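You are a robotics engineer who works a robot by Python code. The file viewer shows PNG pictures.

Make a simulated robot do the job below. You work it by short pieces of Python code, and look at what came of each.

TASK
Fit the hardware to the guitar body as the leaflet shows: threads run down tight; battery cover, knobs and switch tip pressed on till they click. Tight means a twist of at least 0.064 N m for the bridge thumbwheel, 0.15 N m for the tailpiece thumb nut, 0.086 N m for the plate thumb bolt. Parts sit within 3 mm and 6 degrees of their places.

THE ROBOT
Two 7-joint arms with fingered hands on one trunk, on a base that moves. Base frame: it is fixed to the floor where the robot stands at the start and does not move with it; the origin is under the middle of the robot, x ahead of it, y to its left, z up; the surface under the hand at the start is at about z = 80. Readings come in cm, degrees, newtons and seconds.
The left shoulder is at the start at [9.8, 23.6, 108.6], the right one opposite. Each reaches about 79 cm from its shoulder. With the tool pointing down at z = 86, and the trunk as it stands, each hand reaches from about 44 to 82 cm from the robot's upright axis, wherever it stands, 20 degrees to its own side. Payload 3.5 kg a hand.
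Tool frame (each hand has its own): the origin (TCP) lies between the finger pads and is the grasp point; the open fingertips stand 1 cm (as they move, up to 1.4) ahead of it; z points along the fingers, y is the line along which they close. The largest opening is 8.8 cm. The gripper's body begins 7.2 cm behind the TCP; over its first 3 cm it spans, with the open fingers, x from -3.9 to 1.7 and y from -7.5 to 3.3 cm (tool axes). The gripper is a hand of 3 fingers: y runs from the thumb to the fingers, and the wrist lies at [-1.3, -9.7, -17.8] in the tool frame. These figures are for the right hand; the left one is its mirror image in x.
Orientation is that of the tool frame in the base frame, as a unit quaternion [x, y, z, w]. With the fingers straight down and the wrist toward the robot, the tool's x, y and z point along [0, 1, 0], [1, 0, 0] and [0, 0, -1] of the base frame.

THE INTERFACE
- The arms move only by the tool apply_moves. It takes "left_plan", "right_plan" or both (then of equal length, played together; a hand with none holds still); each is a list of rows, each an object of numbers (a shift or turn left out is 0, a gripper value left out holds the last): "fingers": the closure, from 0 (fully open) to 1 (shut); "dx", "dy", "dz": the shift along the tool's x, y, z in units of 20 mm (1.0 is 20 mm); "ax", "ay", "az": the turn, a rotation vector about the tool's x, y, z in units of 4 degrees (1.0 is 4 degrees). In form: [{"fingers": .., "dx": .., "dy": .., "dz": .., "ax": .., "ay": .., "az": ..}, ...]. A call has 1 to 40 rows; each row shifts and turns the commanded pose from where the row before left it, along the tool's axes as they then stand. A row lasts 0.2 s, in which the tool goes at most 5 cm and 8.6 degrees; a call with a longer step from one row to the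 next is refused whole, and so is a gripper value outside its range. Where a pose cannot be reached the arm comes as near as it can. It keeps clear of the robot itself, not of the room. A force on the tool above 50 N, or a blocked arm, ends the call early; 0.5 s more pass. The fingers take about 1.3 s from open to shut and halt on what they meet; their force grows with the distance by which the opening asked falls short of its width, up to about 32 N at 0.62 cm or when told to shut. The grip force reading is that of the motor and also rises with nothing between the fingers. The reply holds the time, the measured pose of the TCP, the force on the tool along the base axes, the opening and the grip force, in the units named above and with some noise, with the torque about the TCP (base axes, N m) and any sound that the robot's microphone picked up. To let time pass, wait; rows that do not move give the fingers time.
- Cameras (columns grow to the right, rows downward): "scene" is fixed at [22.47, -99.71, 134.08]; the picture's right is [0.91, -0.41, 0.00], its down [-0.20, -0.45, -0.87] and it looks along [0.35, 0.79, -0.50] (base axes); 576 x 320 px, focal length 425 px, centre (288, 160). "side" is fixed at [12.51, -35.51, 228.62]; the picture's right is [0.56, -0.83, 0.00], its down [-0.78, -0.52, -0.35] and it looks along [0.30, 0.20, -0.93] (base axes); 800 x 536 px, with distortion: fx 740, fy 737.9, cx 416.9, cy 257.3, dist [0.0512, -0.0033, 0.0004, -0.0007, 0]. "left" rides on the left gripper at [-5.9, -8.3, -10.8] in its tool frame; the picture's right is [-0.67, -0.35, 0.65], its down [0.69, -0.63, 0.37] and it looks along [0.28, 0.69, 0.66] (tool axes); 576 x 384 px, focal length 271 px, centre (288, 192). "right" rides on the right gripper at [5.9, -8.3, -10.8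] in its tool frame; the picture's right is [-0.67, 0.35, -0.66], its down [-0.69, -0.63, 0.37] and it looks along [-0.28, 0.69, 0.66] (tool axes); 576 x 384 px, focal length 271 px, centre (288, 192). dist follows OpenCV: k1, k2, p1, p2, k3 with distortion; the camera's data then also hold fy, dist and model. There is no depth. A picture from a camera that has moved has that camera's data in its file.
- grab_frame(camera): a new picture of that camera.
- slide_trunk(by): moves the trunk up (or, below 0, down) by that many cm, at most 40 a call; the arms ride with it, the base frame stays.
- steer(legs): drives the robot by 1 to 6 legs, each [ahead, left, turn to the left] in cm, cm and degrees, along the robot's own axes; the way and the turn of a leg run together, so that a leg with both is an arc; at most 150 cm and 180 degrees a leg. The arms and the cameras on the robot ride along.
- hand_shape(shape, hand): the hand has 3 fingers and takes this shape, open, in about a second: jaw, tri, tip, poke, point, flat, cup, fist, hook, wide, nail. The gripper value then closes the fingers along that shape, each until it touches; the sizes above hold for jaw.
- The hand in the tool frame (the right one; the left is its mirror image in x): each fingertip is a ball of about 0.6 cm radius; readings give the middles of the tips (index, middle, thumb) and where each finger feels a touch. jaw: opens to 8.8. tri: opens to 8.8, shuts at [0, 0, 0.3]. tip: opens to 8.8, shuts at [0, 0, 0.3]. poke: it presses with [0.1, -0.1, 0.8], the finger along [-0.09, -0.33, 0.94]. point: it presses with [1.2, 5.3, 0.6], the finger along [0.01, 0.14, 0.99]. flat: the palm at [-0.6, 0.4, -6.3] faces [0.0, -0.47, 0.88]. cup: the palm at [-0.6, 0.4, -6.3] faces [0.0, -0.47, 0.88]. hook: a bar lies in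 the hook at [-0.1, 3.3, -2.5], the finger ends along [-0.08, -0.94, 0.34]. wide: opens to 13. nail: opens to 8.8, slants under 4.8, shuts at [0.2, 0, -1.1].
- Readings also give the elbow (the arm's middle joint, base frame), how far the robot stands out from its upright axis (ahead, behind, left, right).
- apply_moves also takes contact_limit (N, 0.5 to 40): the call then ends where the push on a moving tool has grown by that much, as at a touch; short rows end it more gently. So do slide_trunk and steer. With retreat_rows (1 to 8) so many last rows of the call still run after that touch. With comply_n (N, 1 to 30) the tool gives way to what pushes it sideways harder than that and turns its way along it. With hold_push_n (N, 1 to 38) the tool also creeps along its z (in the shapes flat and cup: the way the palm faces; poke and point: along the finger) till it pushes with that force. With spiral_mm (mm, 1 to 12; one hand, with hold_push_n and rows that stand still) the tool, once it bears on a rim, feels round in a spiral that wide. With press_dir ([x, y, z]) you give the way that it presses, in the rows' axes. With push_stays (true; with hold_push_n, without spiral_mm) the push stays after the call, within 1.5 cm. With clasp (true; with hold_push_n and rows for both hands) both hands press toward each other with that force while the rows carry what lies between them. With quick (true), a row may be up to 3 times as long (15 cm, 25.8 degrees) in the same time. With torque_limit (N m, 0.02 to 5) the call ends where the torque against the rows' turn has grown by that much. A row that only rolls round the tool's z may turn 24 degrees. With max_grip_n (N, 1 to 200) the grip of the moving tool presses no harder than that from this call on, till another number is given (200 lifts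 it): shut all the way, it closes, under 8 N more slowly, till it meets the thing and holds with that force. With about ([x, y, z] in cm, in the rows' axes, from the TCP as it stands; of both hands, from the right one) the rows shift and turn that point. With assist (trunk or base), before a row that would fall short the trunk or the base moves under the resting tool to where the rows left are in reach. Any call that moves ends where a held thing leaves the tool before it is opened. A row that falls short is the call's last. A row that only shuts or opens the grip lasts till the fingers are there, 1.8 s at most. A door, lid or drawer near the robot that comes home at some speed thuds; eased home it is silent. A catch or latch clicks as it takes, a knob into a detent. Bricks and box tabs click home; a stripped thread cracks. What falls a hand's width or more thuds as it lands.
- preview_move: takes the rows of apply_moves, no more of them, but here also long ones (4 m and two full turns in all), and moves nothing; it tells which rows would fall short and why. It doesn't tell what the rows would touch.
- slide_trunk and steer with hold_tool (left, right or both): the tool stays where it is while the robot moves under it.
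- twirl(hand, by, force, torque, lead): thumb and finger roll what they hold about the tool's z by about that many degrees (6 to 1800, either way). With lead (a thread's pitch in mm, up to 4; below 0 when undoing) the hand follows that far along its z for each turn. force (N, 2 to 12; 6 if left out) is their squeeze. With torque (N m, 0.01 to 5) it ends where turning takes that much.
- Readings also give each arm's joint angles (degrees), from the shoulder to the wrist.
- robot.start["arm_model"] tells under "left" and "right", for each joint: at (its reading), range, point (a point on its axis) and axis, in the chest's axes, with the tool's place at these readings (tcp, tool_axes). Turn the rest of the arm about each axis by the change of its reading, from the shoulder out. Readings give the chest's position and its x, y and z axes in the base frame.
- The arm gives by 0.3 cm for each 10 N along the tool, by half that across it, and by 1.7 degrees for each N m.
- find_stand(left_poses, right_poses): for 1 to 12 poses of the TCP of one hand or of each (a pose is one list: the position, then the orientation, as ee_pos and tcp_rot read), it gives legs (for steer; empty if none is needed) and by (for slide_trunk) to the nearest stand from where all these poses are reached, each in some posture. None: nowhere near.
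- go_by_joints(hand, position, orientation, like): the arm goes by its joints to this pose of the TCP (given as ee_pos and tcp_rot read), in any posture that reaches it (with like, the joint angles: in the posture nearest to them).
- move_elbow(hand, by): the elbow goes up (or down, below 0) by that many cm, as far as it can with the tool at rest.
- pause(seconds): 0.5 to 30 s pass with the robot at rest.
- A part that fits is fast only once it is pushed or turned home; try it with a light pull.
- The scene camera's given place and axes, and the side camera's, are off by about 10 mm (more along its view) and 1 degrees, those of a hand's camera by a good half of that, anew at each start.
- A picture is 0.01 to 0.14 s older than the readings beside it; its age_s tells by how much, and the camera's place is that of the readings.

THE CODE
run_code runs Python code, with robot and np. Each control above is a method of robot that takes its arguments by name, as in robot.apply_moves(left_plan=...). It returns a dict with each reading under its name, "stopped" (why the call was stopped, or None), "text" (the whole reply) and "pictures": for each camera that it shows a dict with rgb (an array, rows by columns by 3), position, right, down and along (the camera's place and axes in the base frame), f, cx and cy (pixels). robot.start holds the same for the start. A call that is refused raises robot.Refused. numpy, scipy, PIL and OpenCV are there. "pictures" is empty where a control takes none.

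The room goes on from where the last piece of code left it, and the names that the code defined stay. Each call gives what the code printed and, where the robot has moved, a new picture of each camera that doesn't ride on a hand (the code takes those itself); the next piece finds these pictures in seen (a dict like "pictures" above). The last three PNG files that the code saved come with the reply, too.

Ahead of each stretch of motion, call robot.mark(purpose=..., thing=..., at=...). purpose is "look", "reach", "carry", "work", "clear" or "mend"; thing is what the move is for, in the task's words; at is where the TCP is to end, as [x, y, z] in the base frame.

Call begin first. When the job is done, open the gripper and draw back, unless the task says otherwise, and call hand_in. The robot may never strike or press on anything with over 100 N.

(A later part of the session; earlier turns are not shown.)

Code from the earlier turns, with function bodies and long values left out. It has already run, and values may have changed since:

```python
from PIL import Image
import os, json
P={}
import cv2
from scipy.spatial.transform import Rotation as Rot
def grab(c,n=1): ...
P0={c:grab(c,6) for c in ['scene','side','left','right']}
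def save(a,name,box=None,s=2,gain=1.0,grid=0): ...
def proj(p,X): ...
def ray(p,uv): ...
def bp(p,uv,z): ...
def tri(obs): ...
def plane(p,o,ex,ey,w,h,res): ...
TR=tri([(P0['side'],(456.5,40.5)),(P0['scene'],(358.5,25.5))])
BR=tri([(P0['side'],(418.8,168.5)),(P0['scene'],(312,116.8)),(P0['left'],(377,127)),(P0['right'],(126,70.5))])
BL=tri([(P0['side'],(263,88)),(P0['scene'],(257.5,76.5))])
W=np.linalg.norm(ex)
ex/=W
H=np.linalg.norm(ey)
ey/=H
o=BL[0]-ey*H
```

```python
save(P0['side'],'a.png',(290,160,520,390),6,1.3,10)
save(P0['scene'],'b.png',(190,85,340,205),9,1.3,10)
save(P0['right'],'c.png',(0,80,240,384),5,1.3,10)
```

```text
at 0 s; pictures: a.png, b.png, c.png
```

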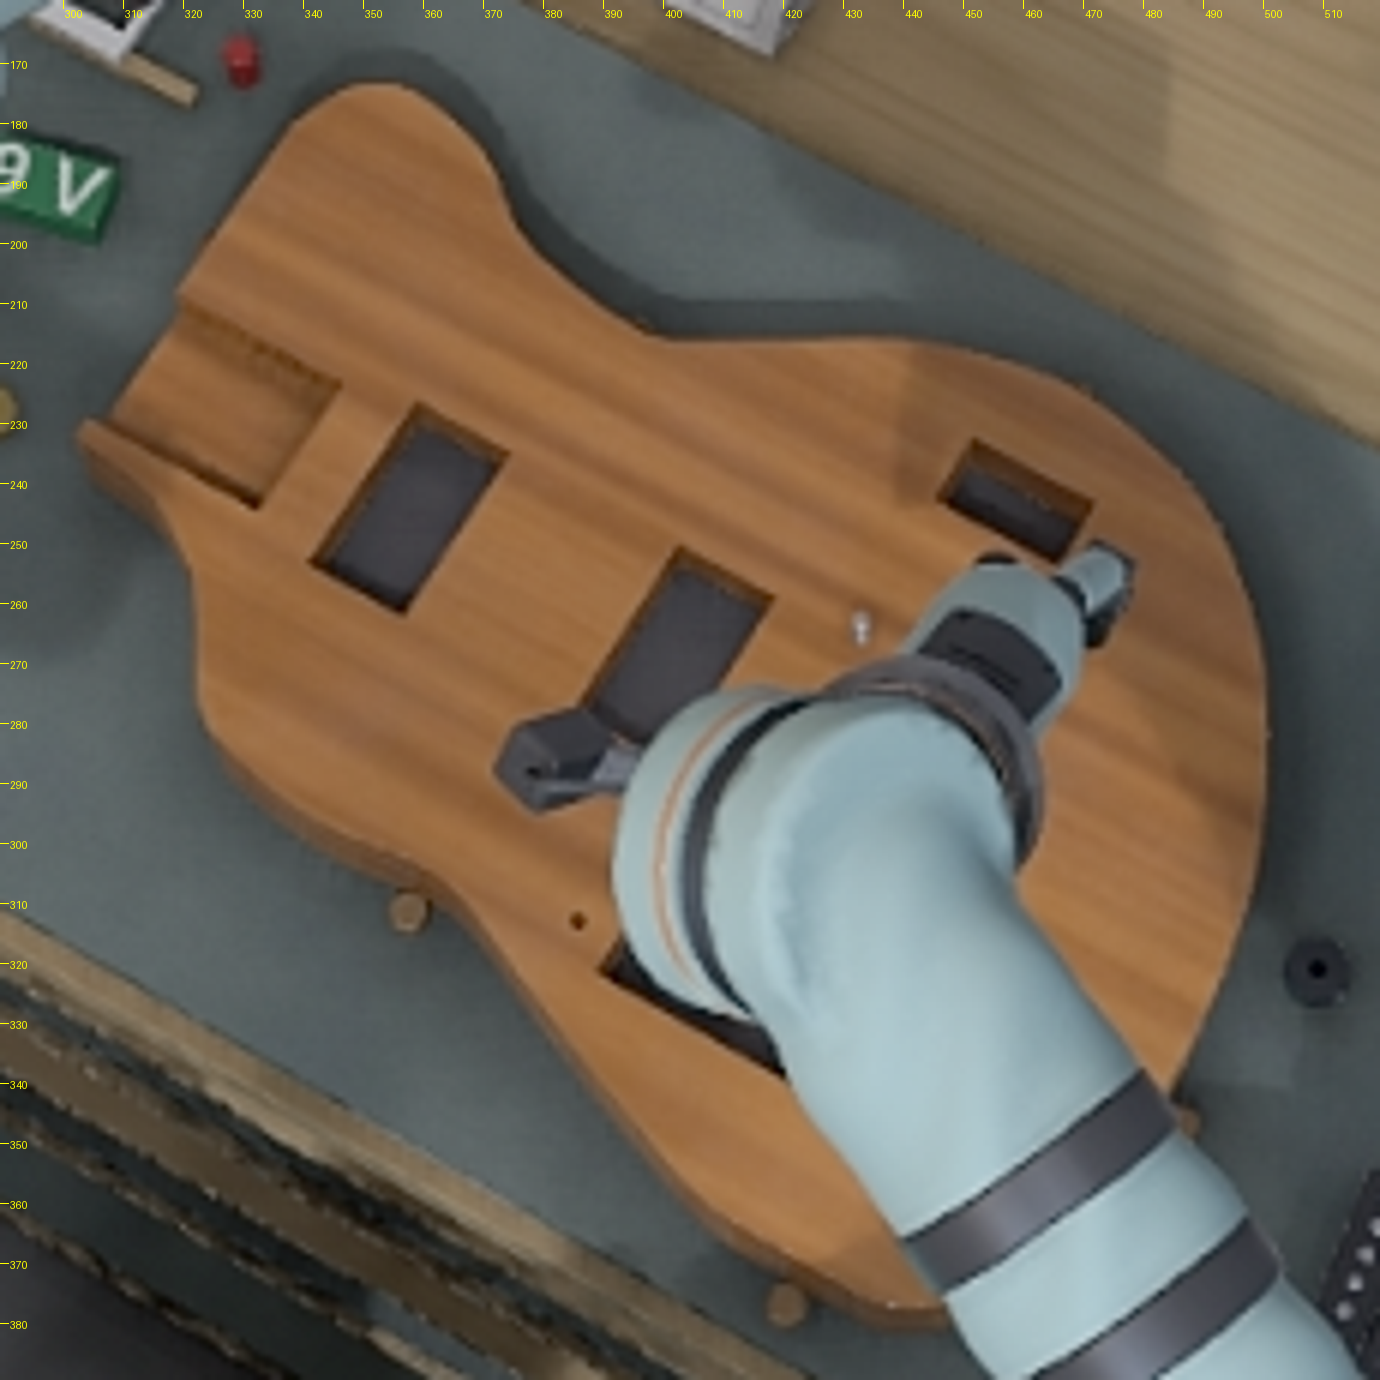

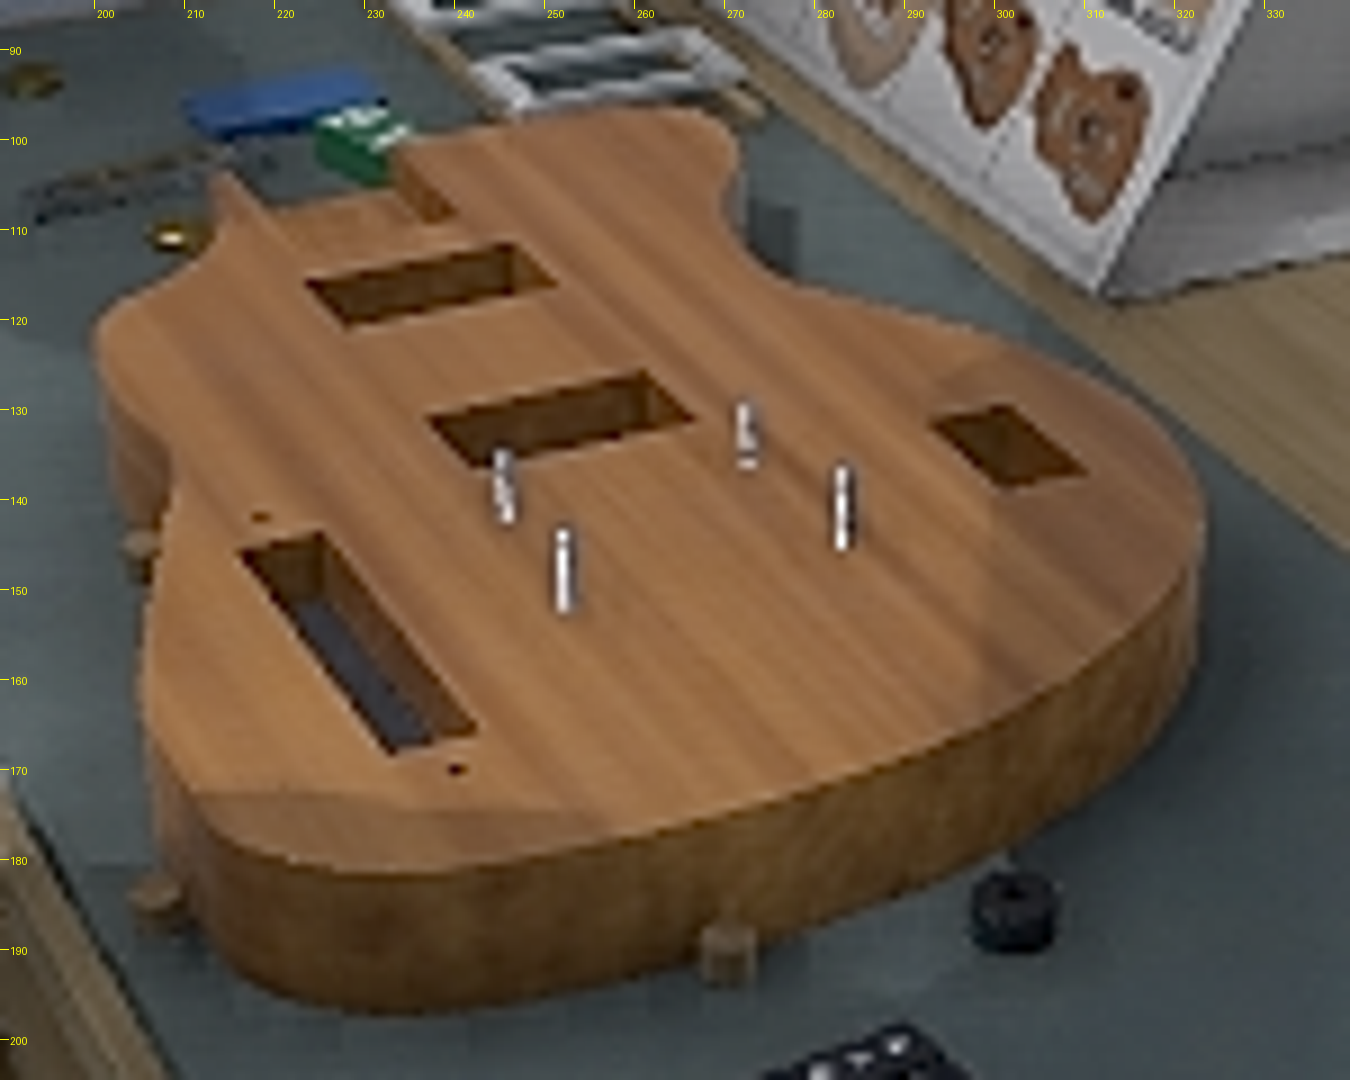

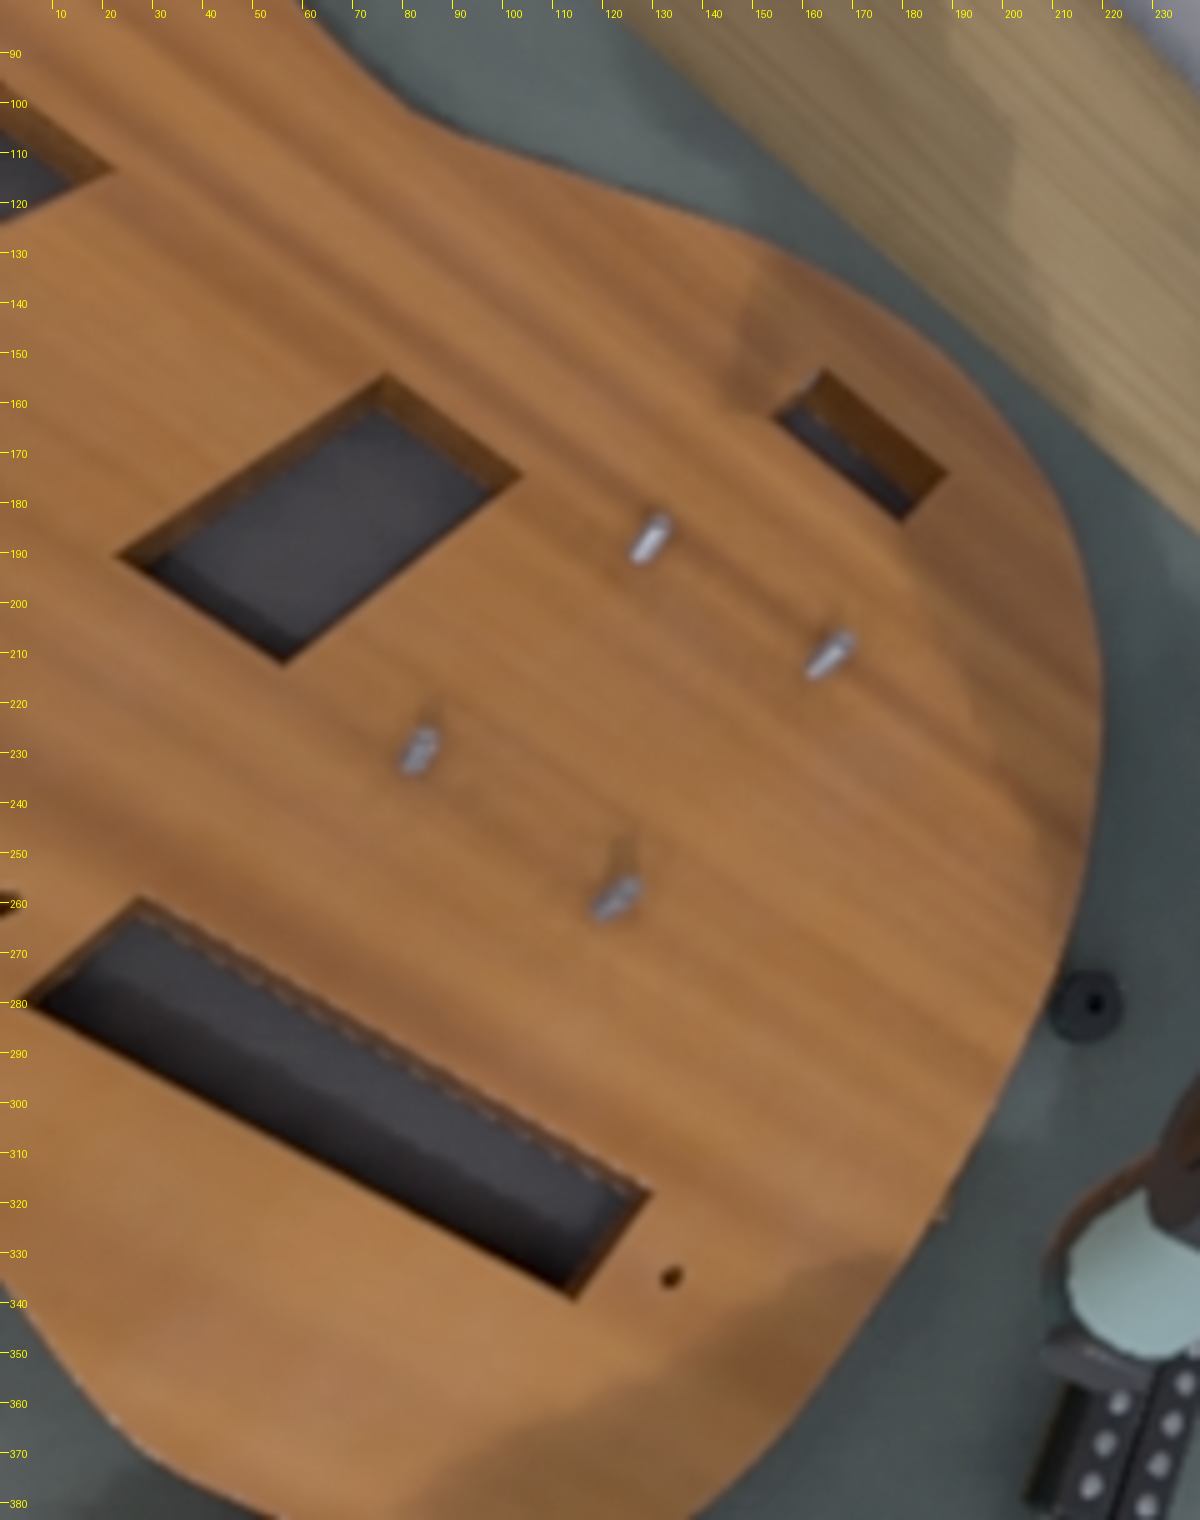

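```python
save(P0['left'],'a.png',(250,150,576,384),5,1.3,10)
save(P0['right'],'b.png',(190,110,390,384),5,1.3,10)
save(P0['left'],'c.png',(450,0,576,160),6,1.3,10)
```

```text
at 0 s; pictures: a.png, b.png, c.png
```

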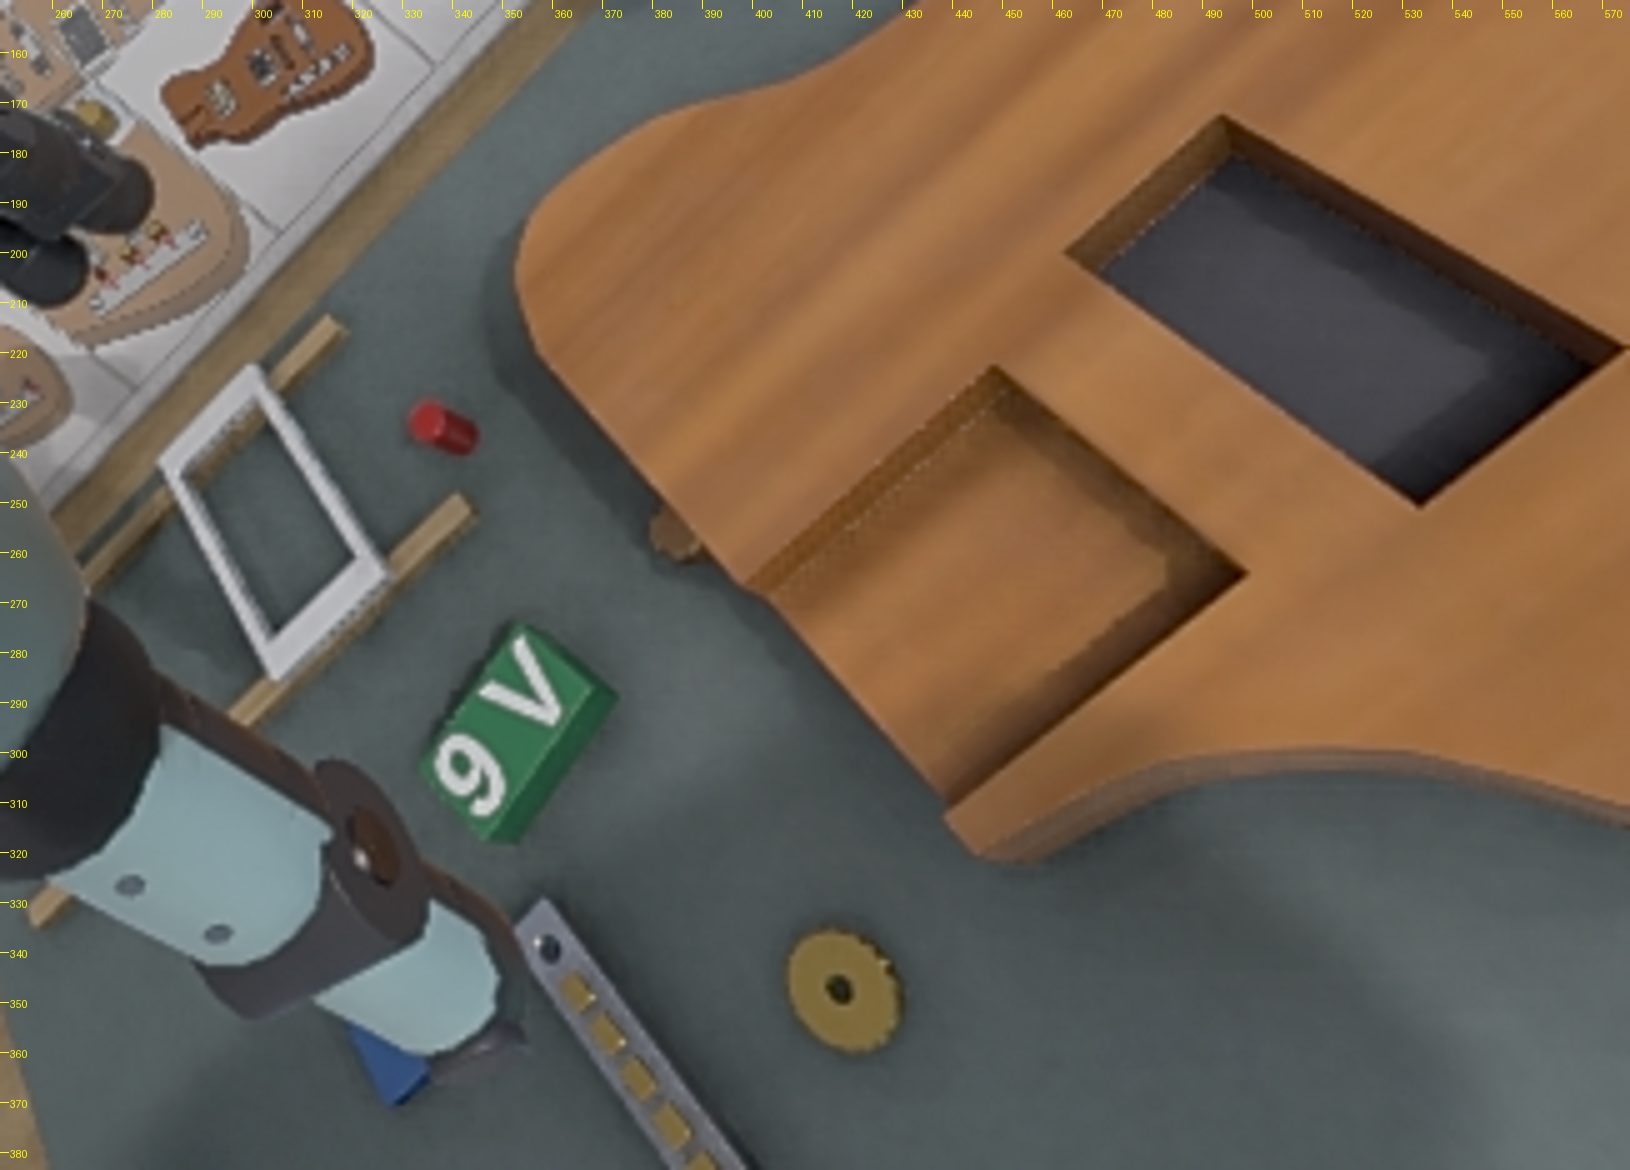

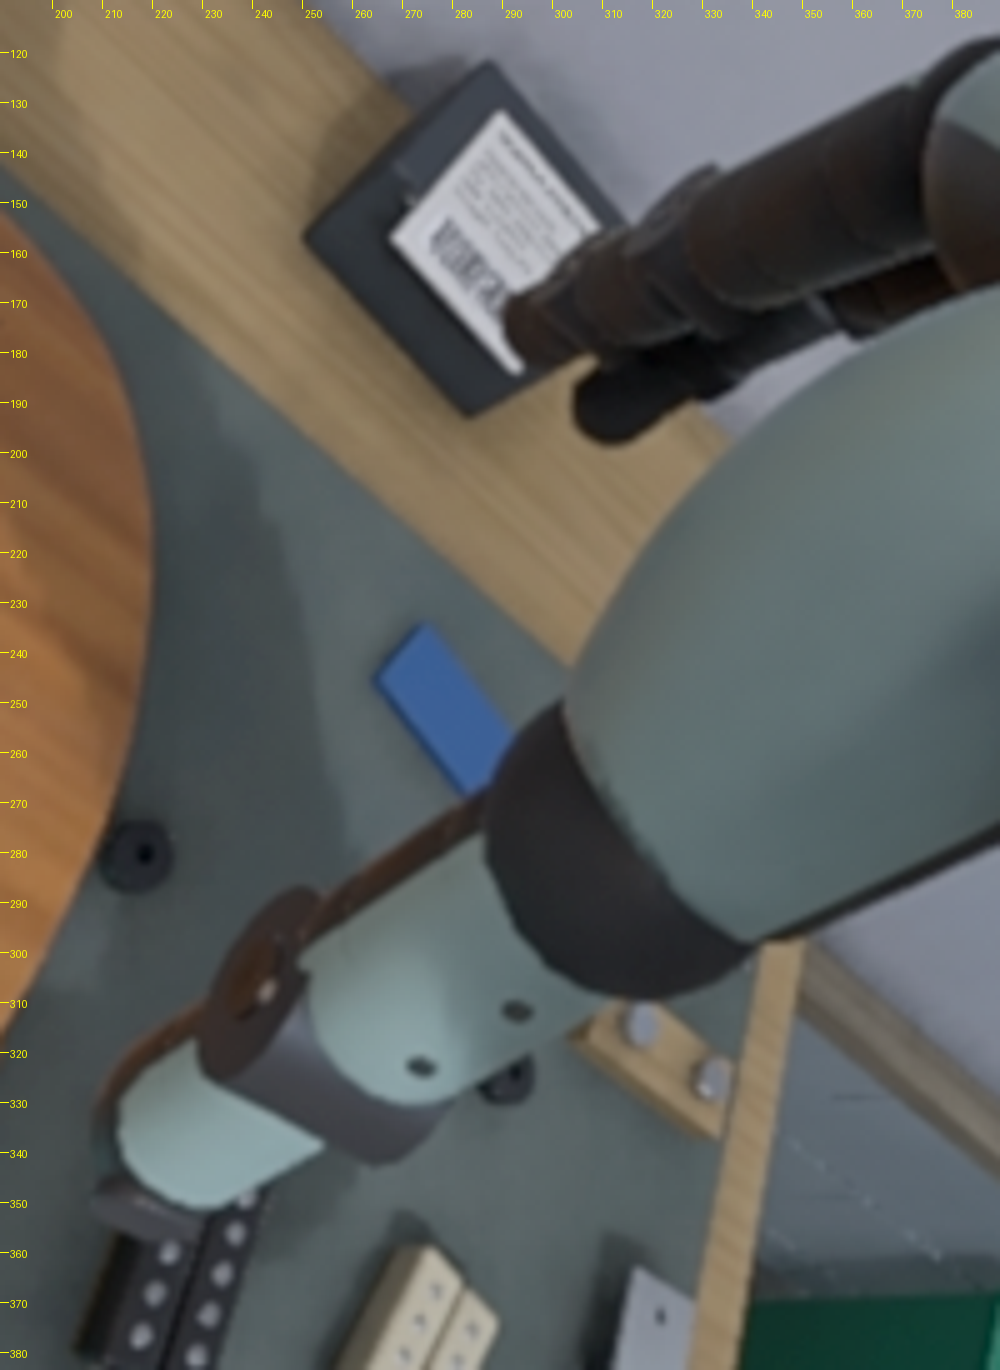

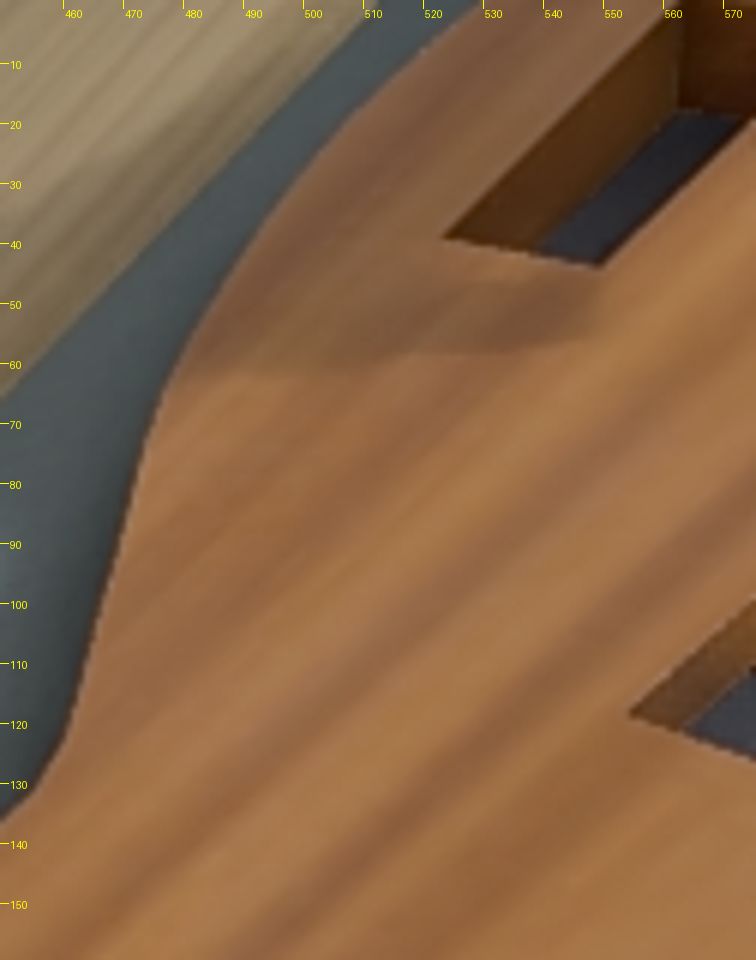

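```python
from scipy.optimize import least_squares
def grab(c,n=4):
    acc=None; ps=[]
    for i in range(n):
        r=robot.grab_frame(camera=c)
        p=r['pictures'][c]; ps.append(p)
        a=p['rgb'].astype(np.float32)
        acc=a if acc is None else acc+a
    p=dict(p); p['rgb']=np.clip(acc/n+0.5,0,255).astype(np.uint8); p['cam']=c
    p['position']=np.mean([q['position'] for q in ps],0)
    M=np.mean([np.stack([q['right'],q['down'],q['along']],1) for q in ps],0)
    U,_,Vt=np.linalg.svd(M); M=U@Vt
    p['right'],p['down'],p['along']=M.T
    p['sd']=np.std([q['position'] for q in ps],0)
    p['keys']=list(r.keys())
    return p
V={}
for c in P0:
    V[c+'0']=grab(c,6); print(V[c+'0']['sd'],V[c+'0']['position'])
print(V['left0']['keys'])
OBS=[]
def add(view,box,s,d,sig=0.5):
    for k,(x,y) in d.items():
        OBS.append((view,k,np.array([box[0]+x/s-0.5,box[1]+y/s-0.5]),sig))
add('side0',(290,160),6,dict(Nfl=(417,402),Nfr=(510,454),Nnr=(404,616),Nnl=(307,562),Bfl=(680,545),Bfr=(775,596),Afl=(975,437),Afr=(1095,504),Anr=(1058,564),Anl=(936,497),Pfr=(343,383),Pnr=(259,510),Pfl=(176,293),Pnl=(88,419),HL=(577,921),Cnl=(598,971),nut1=(1317,969),bft=(861,620),bfb=(861,638)))
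add('scene0',(190,85),9,dict(Nnl=(304,282),Nfl=(513,241),Nfr=(560,285),Nnr=(348,329),Bnl=(426,418),Bfl=(646,369),Bfr=(698,418),Bnr=(475,469),Anl=(929,423),Afl=(1005,404),Afr=(1090,472),Anr=(1012,491),Cnl=(236,551),Cfl=(324,531),Cfr=(481,732),Cnr=(392,756),HL=(261,517),HR=(457,769),bnt=(503,453),bnb=(507,518),bft=(745,403),bfb=(748,465),tnt=(562,535),tnb=(563,607),tft=(843,467),tfb=(842,545),nut1=(1014,890)))
add('right0',(0,80),5,dict(Nfr=(120,169),Bfl=(386,371),Bfr=(526,476),Bnr=(284,667),Bnl=(112,555),Afl=(825,367),Afr=(950,473),Anr=(903,524),Anl=(772,416),Cfl=(140,895),Cfr=(655,1192),Cnr=(576,1303),Cnl=(20,998),HR=(671,1277),HL=(4,904),bft=(660,524),bfb=(641,555),bnt=(428,738),bnb=(411,765),tft=(845,640),tfb=(815,670),tnt=(632,886),tnb=(602,912),nut1=(1095,1003)))
add('left0',(250,150),5,dict(Nfl=(1063,252),Nfr=(1222,113),Nnr=(1630,348),Nnl=(1420,509),Pfr=(993,364),Pnr=(1250,573),Pfl=(742,583),Pnl=(944,817),wh1=(839,989),tip=(428,421),r2fr=(253,363),r2fl=(158,460),r2nl=(274,682),r2nr=(390,574)))
add('left0',(450,0),6,dict(Afl=(440,237),Anl=(602,268),Bfl=(627,715)))
add('side0',(140,90),5,dict(wh1=(737,691),wh2=(410,527),tip=(950,392),r2fl=(870,196),r2fr=(961,243),r2nr=(850,402),knob1=(583,884)))
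add('side0',(470,260),5,dict(nut2=(590,484),plf=(751,691),pln=(598,1043),tl=(735,291),tr=(928,376),bolt1=(745,449),bolt2=(847,504),f2a=(493,90),f2b=(433,150),f2c=(558,259),f2d=(615,199),knob2=(982,303)))
add('scene0',(130,0),4,dict(plf=(907,1029),pln=(601,1155),tl=(1067,860),tr=(1190,952),nut2=(879,900),bolt1=(1008,913),bolt2=(1068,971),knob2=(1261,928),knob1=(180,455),wh2=(254,375),wh1=(318,442),f2a=(966,733),f2b=(908,741),f2c=(952,808),f2d=(1016,801)),0.7)
add('right0',(190,110),5,dict(bolt1=(643,1023),bolt2=(713,1075),nut2=(515,1073),plf=(660,1316),f2a=(427,622),f2b=(376,679)),0.7)
add('side0',(0,0),1,dict(lTR=(457,41),lBR=(418.5,169)),1.0); add('scene0',(0,0),1,dict(lTR=(359,26),lBR=(312,117.5)),1.0); add('left0',(0,0),1,dict(lBR=(377.5,127.5)),1.0); add('right0',(0,0),1,dict(lBR=(126.5,71)),1.0)
CAL={c:np.zeros(6) for c in ['scene','side','left','right']}
def cor(p,c=None):
    if c is None: c=CAL[p['cam']]
    q=dict(p); M=np.stack([p['right'],p['down'],p['along']],1)
    q['position']=p['position']+M@c[:3]
    M=M@Rot.from_rotvec(np.radians(c[3:])).as_matrix()
    q['right'],q['down'],q['along']=M.T
    return q
PT={}
TOPS=lambda k: (k[0] in 'NBACP' and len(k)==3) or k in('HL','HR','bfb','bnb','tfb','tnb')
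def ba(verbose=True,extra=None):
    global ZB
    cams=list(CAL); cnt={}
    for v,k,uv,s in OBS: cnt.setdefault(k,[]).append((v,uv))
    names=[k for k in cnt if len(cnt[k])>=2 or TOPS(k)]
    for k in names:
        if k not in PT:
            PT[k]=tri([(cor(V[v]),uv) for v,uv in cnt[k]])[0] if len(cnt[k])>1 else bp(cor(V[cnt[k][0][0]]),cnt[k][0][1],84.5)
    idx={k:i for i,k in enumerate(names)}
    views=sorted({o[0] for o in OBS}); hv=[v for v in views if V[v]['cam'] in('left','right')]
    byv={v:[o for o in OBS if o[0]==v and o[1] in idx] for v in views}
    arr={v:(np.array([idx[o[1]] for o in byv[v]]),np.array([o[2] for o in byv[v]]),np.array([o[3] for o in byv[v]])) for v in views if byv[v]}
    top=[idx[k] for k in names if TOPS(k)]
    n0=25+6*len(hv)
    def f(x,ret=False):
        C={c:x[6*i:6*i+6] for i,c in enumerate(cams)}; zb=x[24]; X=x[n0:].reshape(-1,3); res=[]; per={}
        for v,(ii,uv,sg) in arr.items():
            c=C[V[v]['cam']]
            if v in hv: j=hv.index(v); c=c+x[25+6*j:31+6*j]
            e=proj(cor(V[v],c),X[ii])-uv; per[v]=e
            res.append((e/sg[:,None]).ravel())
        for c in cams:
            s=np.array([0.8,0.8,1.5,0.7,0.7,0.7]) if c in('scene','side') else np.array([0.4,0.4,0.7,0.4,0.4,0.4])
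            res.append(C[c]/s)
        res.append(x[25:n0]/np.tile([0.03,0.03,0.03,0.06,0.06,0.06],len(hv)))
        res.append((X[top,2]-zb)/0.02)
        for a in 'bt':
            for b in 'fn':
                if a+b+'t' in idx and a+b+'b' in idx: res.append((X[idx[a+b+'t'],:2]-X[idx[a+b+'b'],:2])/0.02)
        if extra: res.append(np.atleast_1d(extra(lambda k:X[idx[k]],zb,C)))
        if ret: return per
        return np.concatenate(res)
    x0=np.concatenate([np.concatenate([CAL[c] for c in cams]),[84.5],np.zeros(6*len(hv)),np.concatenate([PT[k] for k in names])])
    s=least_squares(f,x0,loss='soft_l1',f_scale=2.0)
    for i,c in enumerate(cams): CAL[c]=s.x[6*i:6*i+6]
    ZB=s.x[24]
    for k in names: PT[k]=s.x[n0:].reshape(-1,3)[idx[k]]
    cov=np.linalg.inv(s.jac.T@s.jac); sd=np.sqrt(np.diag(cov))
    per=f(s.x,True)
    print('ZB',round(ZB,2),'+-',round(sd[24],2))
    for i,c in enumerate(cams): print(c,CAL[c],sd[6*i:6*i+6])
    for v in per:
        e=np.linalg.norm(per[v],axis=1); print(v,'rms %.2f'%np.sqrt((e**2).mean()),[(byv[v][i][1],per[v][i].round(1).tolist()) for i in np.where(e>1.3)[0]], s.x[25+6*hv.index(v):31+6*hv.index(v)] if v in hv else '')
    if verbose:
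        for k in names: print(k,PT[k],sd[n0+3*idx[k]:n0+3*idx[k]+3])
ba()
```

```text
[0. 0. 0.] [ 22.47 -99.71 134.08]
[0. 0. 0.] [ 12.51 -35.51 228.62]
[0. 0. 0.] [ 44.57  12.8  115.65]
[0. 0. 0.] [ 39.95 -12.59 124.24]
['stopped', 'text', 'taken', 'pictures']
ZB 85.31 +- 0.53
scene [ 0.24 -0.79 -0.55 -0.27 -0.48 -0.39] [0.53 0.54 0.86 0.18 0.25 0.23]
side [-0.12  0.15  0.14  0.27 -0.05  0.34] [0.63 0.65 1.05 0.27 0.26 0.24]
left [-0.23  0.   -0.05  0.58  0.26  0.04] [0.33 0.32 0.48 0.31 0.31 0.25]
right [-0.11  0.32  0.64  0.37  0.17 -0.16] [0.31 0.32 0.42 0.28 0.27 0.24]
left0 rms 0.23 [] [-0.    0.   -0.    0.01  0.01  0.  ]
right0 rms 0.31 [] [-0.    0.    0.    0.01  0.   -0.  ]
scene0 rms 0.45 [('lTR', [2.0, -0.5])] 
side0 rms 0.25 [] 
Nfl [57.21  9.18 85.31] [0.46 0.36 0.53]
Nfr [57.4   5.29 85.31] [0.45 0.35 0.53]
Nnr [50.31  4.9  85.31] [0.43 0.34 0.53]
Nnl [50.1   8.81 85.31] [0.43 0.35 0.53]
Bfl [57.76 -1.49 85.31] [0.45 0.33 0.53]
Bfr [57.95 -5.39 85.31] [0.45 0.33 0.53]
Afl [66.83 -7.86 85.31] [0.5  0.34 0.53]
Afr [ 67.01 -12.77  85.31] [0.5  0.35 0.53]
Anr [ 64.43 -12.9   85.31] [0.48 0.34 0.53]
Anl [64.13 -8.02 85.31] [0.48 0.34 0.53]
Pfr [56.33 11.74 85.31] [0.46 0.37 0.53]
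Pnr [50.74 11.4  85.31] [0.44 0.37 0.53]
Pfl [55.96 18.67 85.31] [0.47 0.41 0.53]
Pnl [50.31 18.37 85.31] [0.45 0.41 0.53]
HL [44.59 -6.26 85.31] [0.4  0.32 0.53]
Cnl [43.51 -7.8  85.31] [0.4  0.32 0.53]
nut1 [ 57.74 -27.65  82.37] [0.45 0.39 0.56]
bft [58.25 -8.68 87.35] [0.45 0.33 0.53]
bfb [58.26 -8.68 85.31] [0.45 0.33 0.53]
Bnl [50.68 -1.86 85.31] [0.42 0.33 0.53]
Bnr [50.9  -5.74 85.31] [0.42 0.32 0.53]
Cfl [45.91 -7.67 85.31] [0.4  0.32 0.53]
Cfr [ 46.56 -19.76  85.31] [0.4  0.34 0.53]
Cnr [ 44.08 -19.92  85.31] [0.4  0.34 0.53]
HR [ 45.38 -21.27  85.31] [0.4  0.34 0.53]
bnt [50.82 -9.09 87.46] [0.41 0.32 0.53]
bnb [50.82 -9.09 85.31] [0.41 0.32 0.53]
tnt [ 50.72 -14.49  87.7 ] [0.41 0.33 0.54]
tnb [ 50.71 -14.49  85.31] [0.41 0.33 0.53]
tft [ 58.92 -14.05  87.71] [0.45 0.33 0.53]
tfb [ 58.91 -14.05  85.31] [0.45 0.33 0.53]
wh1 [49.53 23.09 81.59] [0.46 0.46 0.65]
tip [65.87 23.42 82.99] [0.6  0.48 0.78]
r2fr [72.45 27.65 82.47] [0.65 0.52 0.75]
r2fl [72.03 32.37 82.76] [0.66 0.56 0.77]
r2nr [63.18 27.   82.59] [0.64 0.56 0.96]
wh2 [48.   39.86 81.37] [0.51 0.62 0.7 ]
knob1 [38.69 22.81 82.44] [0.45 0.47 0.65]
nut2 [ 60.04 -44.51  82.34] [0.47 0.49 0.57]
plf [ 55.99 -53.59  83.2 ] [0.46 0.54 0.56]
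pln [ 41.01 -54.95  83.18] [0.42 0.54 0.57]
tl [ 70.41 -45.54  82.36] [0.53 0.51 0.59]
tr [ 71.52 -53.66  82.32] [0.55 0.57 0.59]
bolt1 [ 64.43 -48.87  83.36] [0.49 0.52 0.56]
bolt2 [ 64.73 -53.27  83.23] [0.5  0.55 0.57]
f2a [ 72.74 -33.03  81.93] [0.54 0.44 0.58]
f2b [ 69.16 -32.28  81.77] [0.52 0.43 0.58]
f2c [ 67.83 -38.91  81.92] [0.51 0.47 0.59]
f2d [ 71.44 -39.61  81.82] [0.54 0.48 0.6 ]
knob2 [ 75.29 -54.03  82.8 ] [0.57 0.57 0.59]
lTR [ 93.87   9.57 106.54] [0.76 0.5  0.57]
lBR [77.8   7.91 80.15] [0.62 0.41 0.64]
at 0 s; pictures: none, as the robot has not moved
```

```python
from PIL import ImageDraw
def topv(p,x0,x1,y0,y1,z,res=40,name=None,gain=1.3,step=1,marks=None,ret=False):
    # up = +x, left = +y
    q=cor(p)
    a=plane(q,[x1,y1,z],[0,-1,0],[-1,0,0],y1-y0,x1-x0,res)
    a=np.clip(255*(a/255.)**(1/gain),0,255).astype(np.uint8)
    im=Image.fromarray(a); d=ImageDraw.Draw(im)
    for x in np.arange(np.ceil(x0/step)*step,x1,step):
        v=(x1-x)*res; d.line([(0,v),(8,v)],fill=(255,255,0)); d.text((10,v-5),'%g'%round(x,2),fill=(255,255,0))
        for y in np.arange(np.ceil(y0/step)*step,y1,step):
            u=(y1-y)*res; d.ellipse([u-1,v-1,u+1,v+1],fill=(255,255,0))
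    for y in np.arange(np.ceil(y0/step)*step,y1,step):
        u=(y1-y)*res; d.line([(u,0),(u,8)],fill=(255,255,0)); d.text((u-6,10),'%g'%round(y,2),fill=(255,255,0))
    for m in (marks or []):
        u=(y1-m[1])*res; v=(x1-m[0])*res; d.line([(u-8,v),(u+8,v)],fill=(255,0,255)); d.line([(u,v-8),(u,v+8)],fill=(255,0,255))
    if name: im.save(name)
    if ret: return im
topv(V['side0'],32,78,16,48,81.6,30,'a.png',step=2)
topv(V['side0'],36,78,-59,-24,82.3,30,'b.png',step=2)
topv(V['left0'],44,76,16,40,81.6,40,'c.png',step=2)
```

```text
at 0 s; pictures: a.png, b.png, c.png
```

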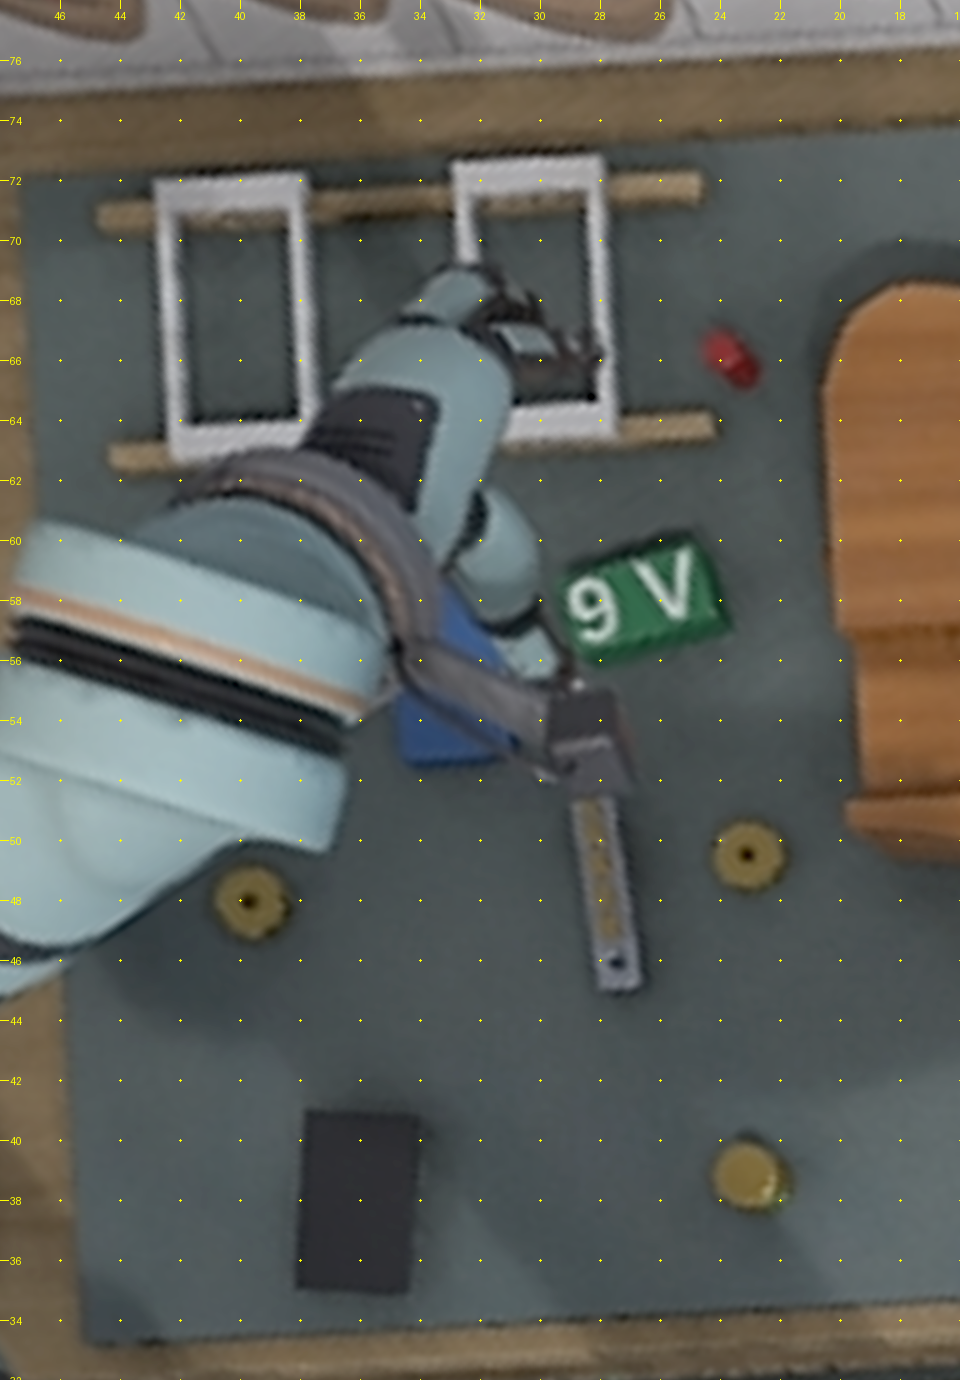

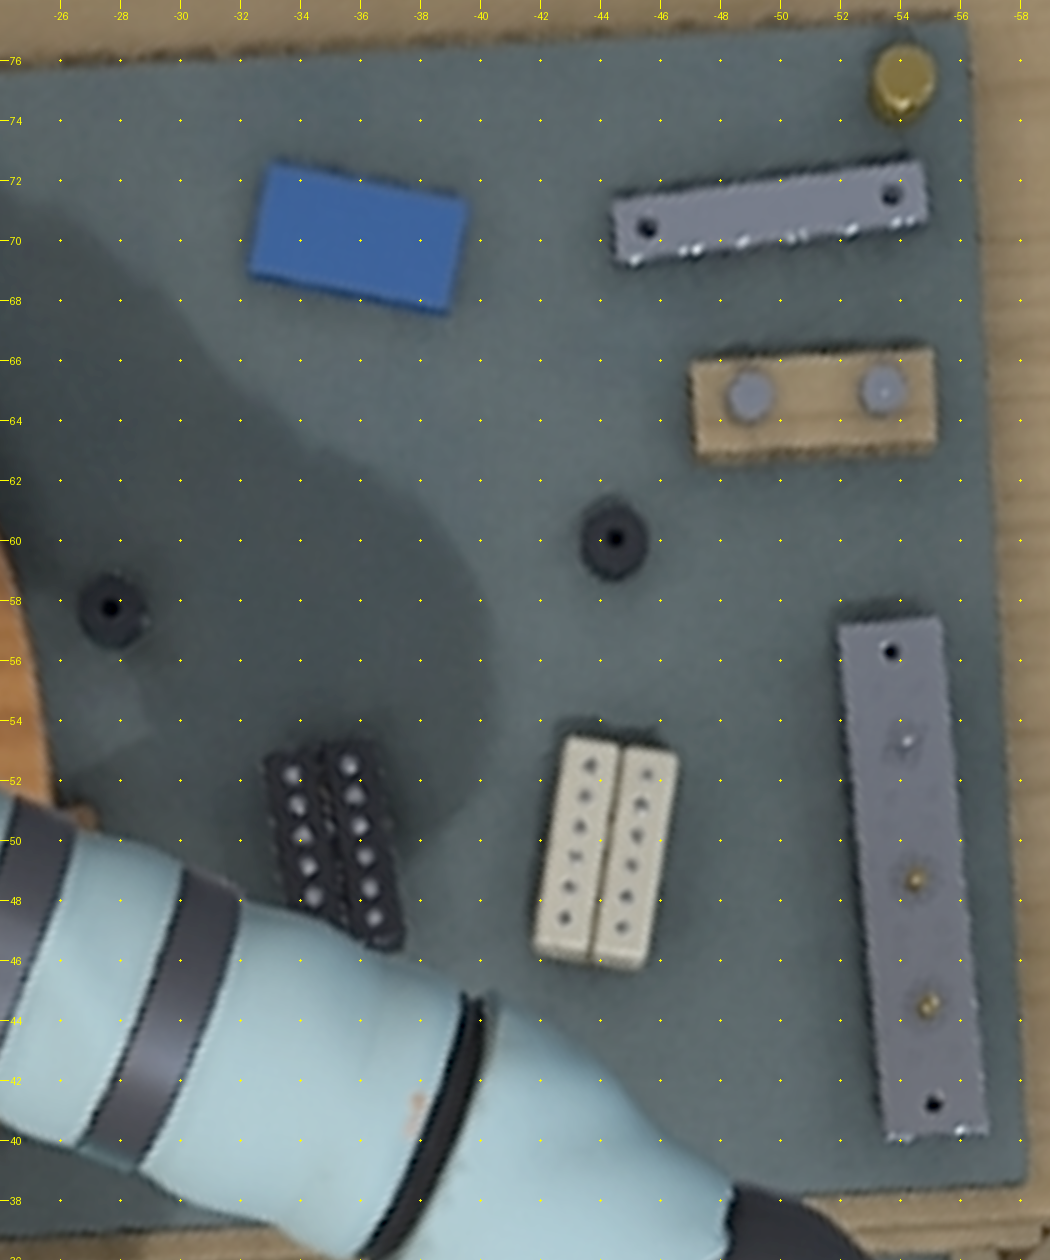

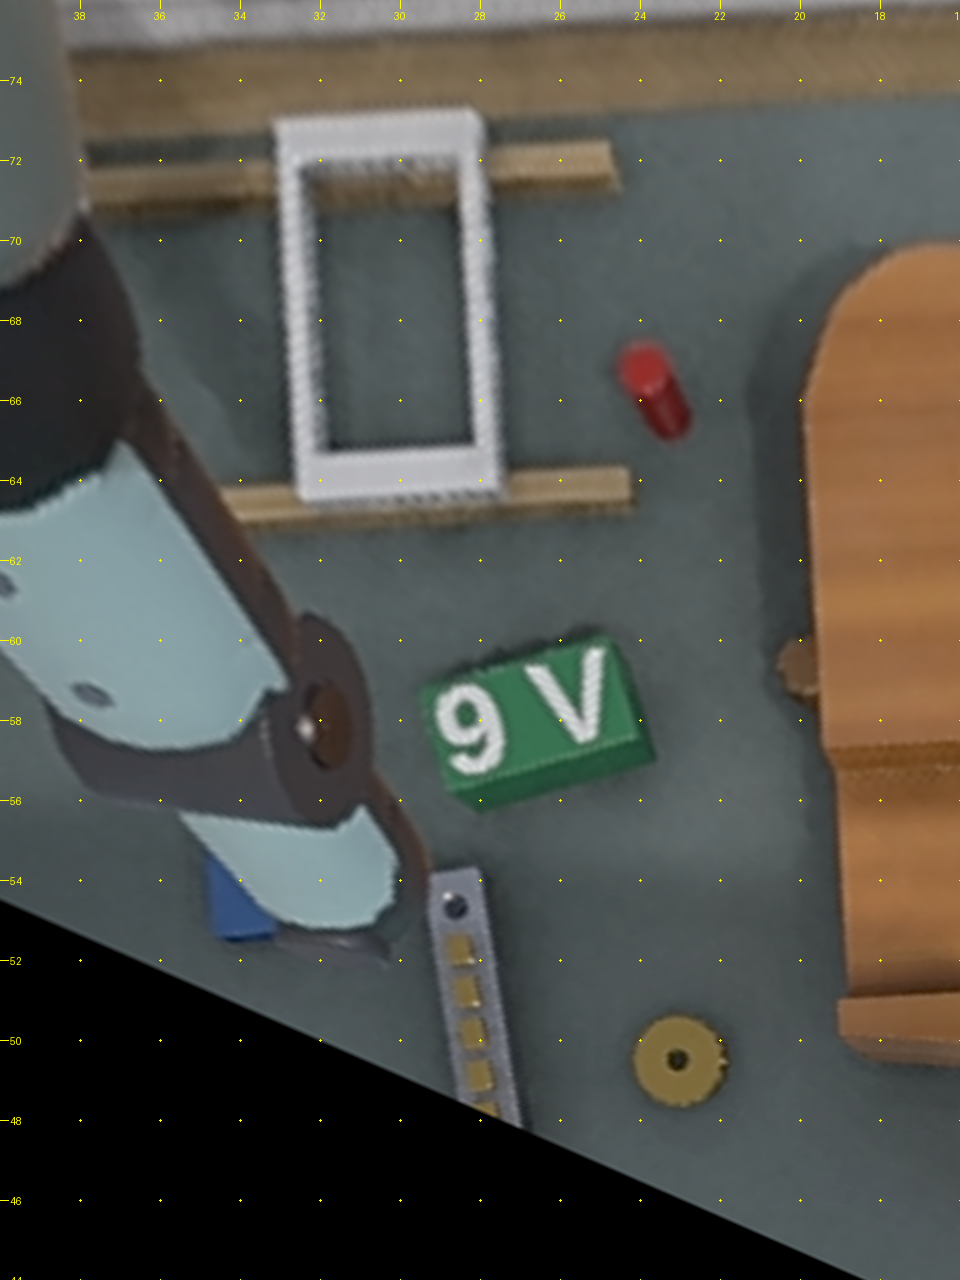

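```python
S=dict(robot.start)
def RY(psi,tilt=None):
    c,s=np.cos(np.radians(psi)),np.sin(np.radians(psi))
    R=np.array([[-s,c,0],[c,s,0],[0,0,-1.]]).T
    if tilt is not None: R=R@Rot.from_rotvec(np.radians(tilt)).as_matrix()
    return R
def pose(h):
    return np.array(S[h+'_ee_pos'],float),Rot.from_quat(S[h+'_tcp_rot']).as_matrix()
def yaw(R): return np.degrees(np.arctan2(R[1,1],R[0,1]))
def Q(p,psi): return [float(v) for v in p]+Rot.from_matrix(RY(psi)).as_quat().tolist()
def rows_from(path,p,R):
    rows=[]
    for w in path:
        q,Rq=w[0],w[1]
        d=R.T@(q-p)/2; a=np.degrees(Rot.from_matrix(R.T@Rq).as_rotvec())/4
        r=dict(dx=d[0],dy=d[1],dz=d[2],ax=a[0],ay=a[1],az=a[2]); r={k:float(v) for k,v in r.items()}
        if len(w)>2 and w[2] is not None: r['fingers']=float(w[2])
        rows.append(r); p,R=q,Rq
    return rows
def mkpath(p,R,wps,Rg=None,v=3.0,w=7.0,f0=None,f1=None,n=None,blend=3.0,rspan=(0,1)):
    # polyline with rounded corners, eased timing; rotation spread over rspan of the way
    pts=[np.array(p,float)]+[np.array(x,float) for x in wps]
    dense=[pts[0]]
    for i in range(1,len(pts)-1):
        a,b,c=pts[i-1],pts[i],pts[i+1]; la,lc=np.linalg.norm(b-a),np.linalg.norm(c-b)
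        if la<1e-6 or lc<1e-6: continue
        s=b+(a-b)/la*min(blend,la*0.5); e=b+(c-b)/lc*min(blend,lc*0.5)
        for t in np.linspace(0,1,12): dense.append((1-t)**2*s+2*t*(1-t)*b+t*t*e)
    dense.append(pts[-1]); dense=np.array(dense)
    L=np.r_[0,np.cumsum(np.linalg.norm(np.diff(dense,axis=0),axis=1))]
    if Rg is None: Rg=R
    rv=Rot.from_matrix(R.T@Rg).as_rotvec(); ang=np.degrees(np.linalg.norm(rv))
    if n is None: n=int(max(2,np.ceil(L[-1]/v*1.25),np.ceil(ang/w*1.25/(rspan[1]-rspan[0]))))
    t=np.arange(1,n+1)/n; a=0.2
    s=np.where(t<a,t*t/(2*a*(1-a)),np.where(t>1-a,1-(1-t)**2/(2*a*(1-a)),(t-a/2)/(1-a)))
    out=[]
    for si in s:
        q=np.array([np.interp(si*L[-1],L,dense[:,k]) for k in range(3)]) if L[-1]>1e-9 else dense[-1]
        u=np.clip((si-rspan[0])/(rspan[1]-rspan[0]),0,1)
        out.append((q,R@Rot.from_rotvec(rv*u).as_matrix(),f1))
    return out
def prev(h,wps,psi,start=None):
    p,R=start or pose(h)
    if not isinstance(psi,(list,tuple)): psi=[psi]*len(wps)
    rows=rows_from([(np.array(w,float),RY(a)) for w,a in zip(wps,psi)],p,R)
    r=robot.preview_move(**{h+'_plan':rows}); return r
r=prev('left',[(49.5,23.1,81),(49.5,23.1,92),(58.3,-8.7,92),(58.3,-8.7,85.5),(50.8,-9.1,85.5),(48,39.9,92),(48,39.9,81)],[-30,-30,-45,-45,-45,-20,-20]); print(r)
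for nm,h,ps in [('wheels','left',[Q((49.5,23.1,81),-30),Q((48,39.9,81),-20),Q((58.3,-8.7,85.5),-45),Q((50.8,-9.1,85.5),-45)]),
 ('bridge','left',[Q((49.6,28,81),-82),Q((54.5,-8.9,86),-87)]),
 ('rings','left',[Q((67.5,30,82),-87),Q((67,39.7,82),-87),Q((54.3,-3.6,86),-87),Q((53.7,7,86),-87)]),
 ('rings0','left',[Q((67.5,30,82),3),Q((67,39.7,82),3),Q((54.3,-3.6,86),3),Q((53.7,7,86),3)]),
 ('batt','left',[Q((57.8,26.3,82),17),Q((65.6,-10.4,85),3)]),
 ('cover','left',[Q((38,36,81),-92),Q((65.6,-10.4,85),3)]),
 ('knob1','left',[Q((38.7,22.8,82),-60),Q((45,-14,87),-60)]),
 ('tail','right',[Q((71,-49.6,81),8),Q((54.8,-14.3,86),93)]),
 ('foam2','right',[Q((70.3,-36,81),-10),Q((54.3,-3.6,84),93)]),
 ('knob2','right',[Q((75.3,-54,82),-20),Q((45.2,-18,87),30)]),
 ('plate','right',[Q((48.5,-54.3,83),95),Q((45,-13.8,86),3)]),
 ('pickups','right',[Q((49.6,-35,82),100),Q((49.6,-44.2,82),83),Q((54.3,-3.6,85),93),Q((53.7,7,85),93)])]:
    r=robot.find_stand(**{h+'_poses':ps}); print(nm,r['text'])
```

```text
{'stopped': None, 'text': 'every row is in reach\nleft fingertips at the last pose, as now bent (base frame): [[52.2, 37.8, 80.9], [52.8, 39.1, 80.8], [43.1, 41.7, 81.0]]', 'every row is in reach': '', 'left fingertips at the last pose, as now bent (base frame)': [[52.2, 37.8, 80.9], [52.8, 39.1, 80.8], [43.1, 41.7, 81.0]], 'pictures': {}}
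wheels legs: []
by: -10.0
bridge legs: []
by: -10.0
rings legs: [[7.5, 7.5, 0.0]]
by: -10.0
rings0 legs: []
by: -10.0
batt legs: [[7.5, -7.5, 0.0]]
by: 0.0
cover legs: [[7.5, -7.5, 0.0]]
by: 0.0
knob1 legs: []
by: 0.0
tail legs: [[7.5, -7.5, 0.0]]
by: -10.0
foam2 legs: []
by: -10.0
knob2 legs: [[7.5, -22.5, 0.0]]
by: -10.0
plate legs: [[7.5, -7.5, 0.0]]
by: 0.0
pickups legs: []
by: -10.0
at 0 s; pictures: scene, side
```

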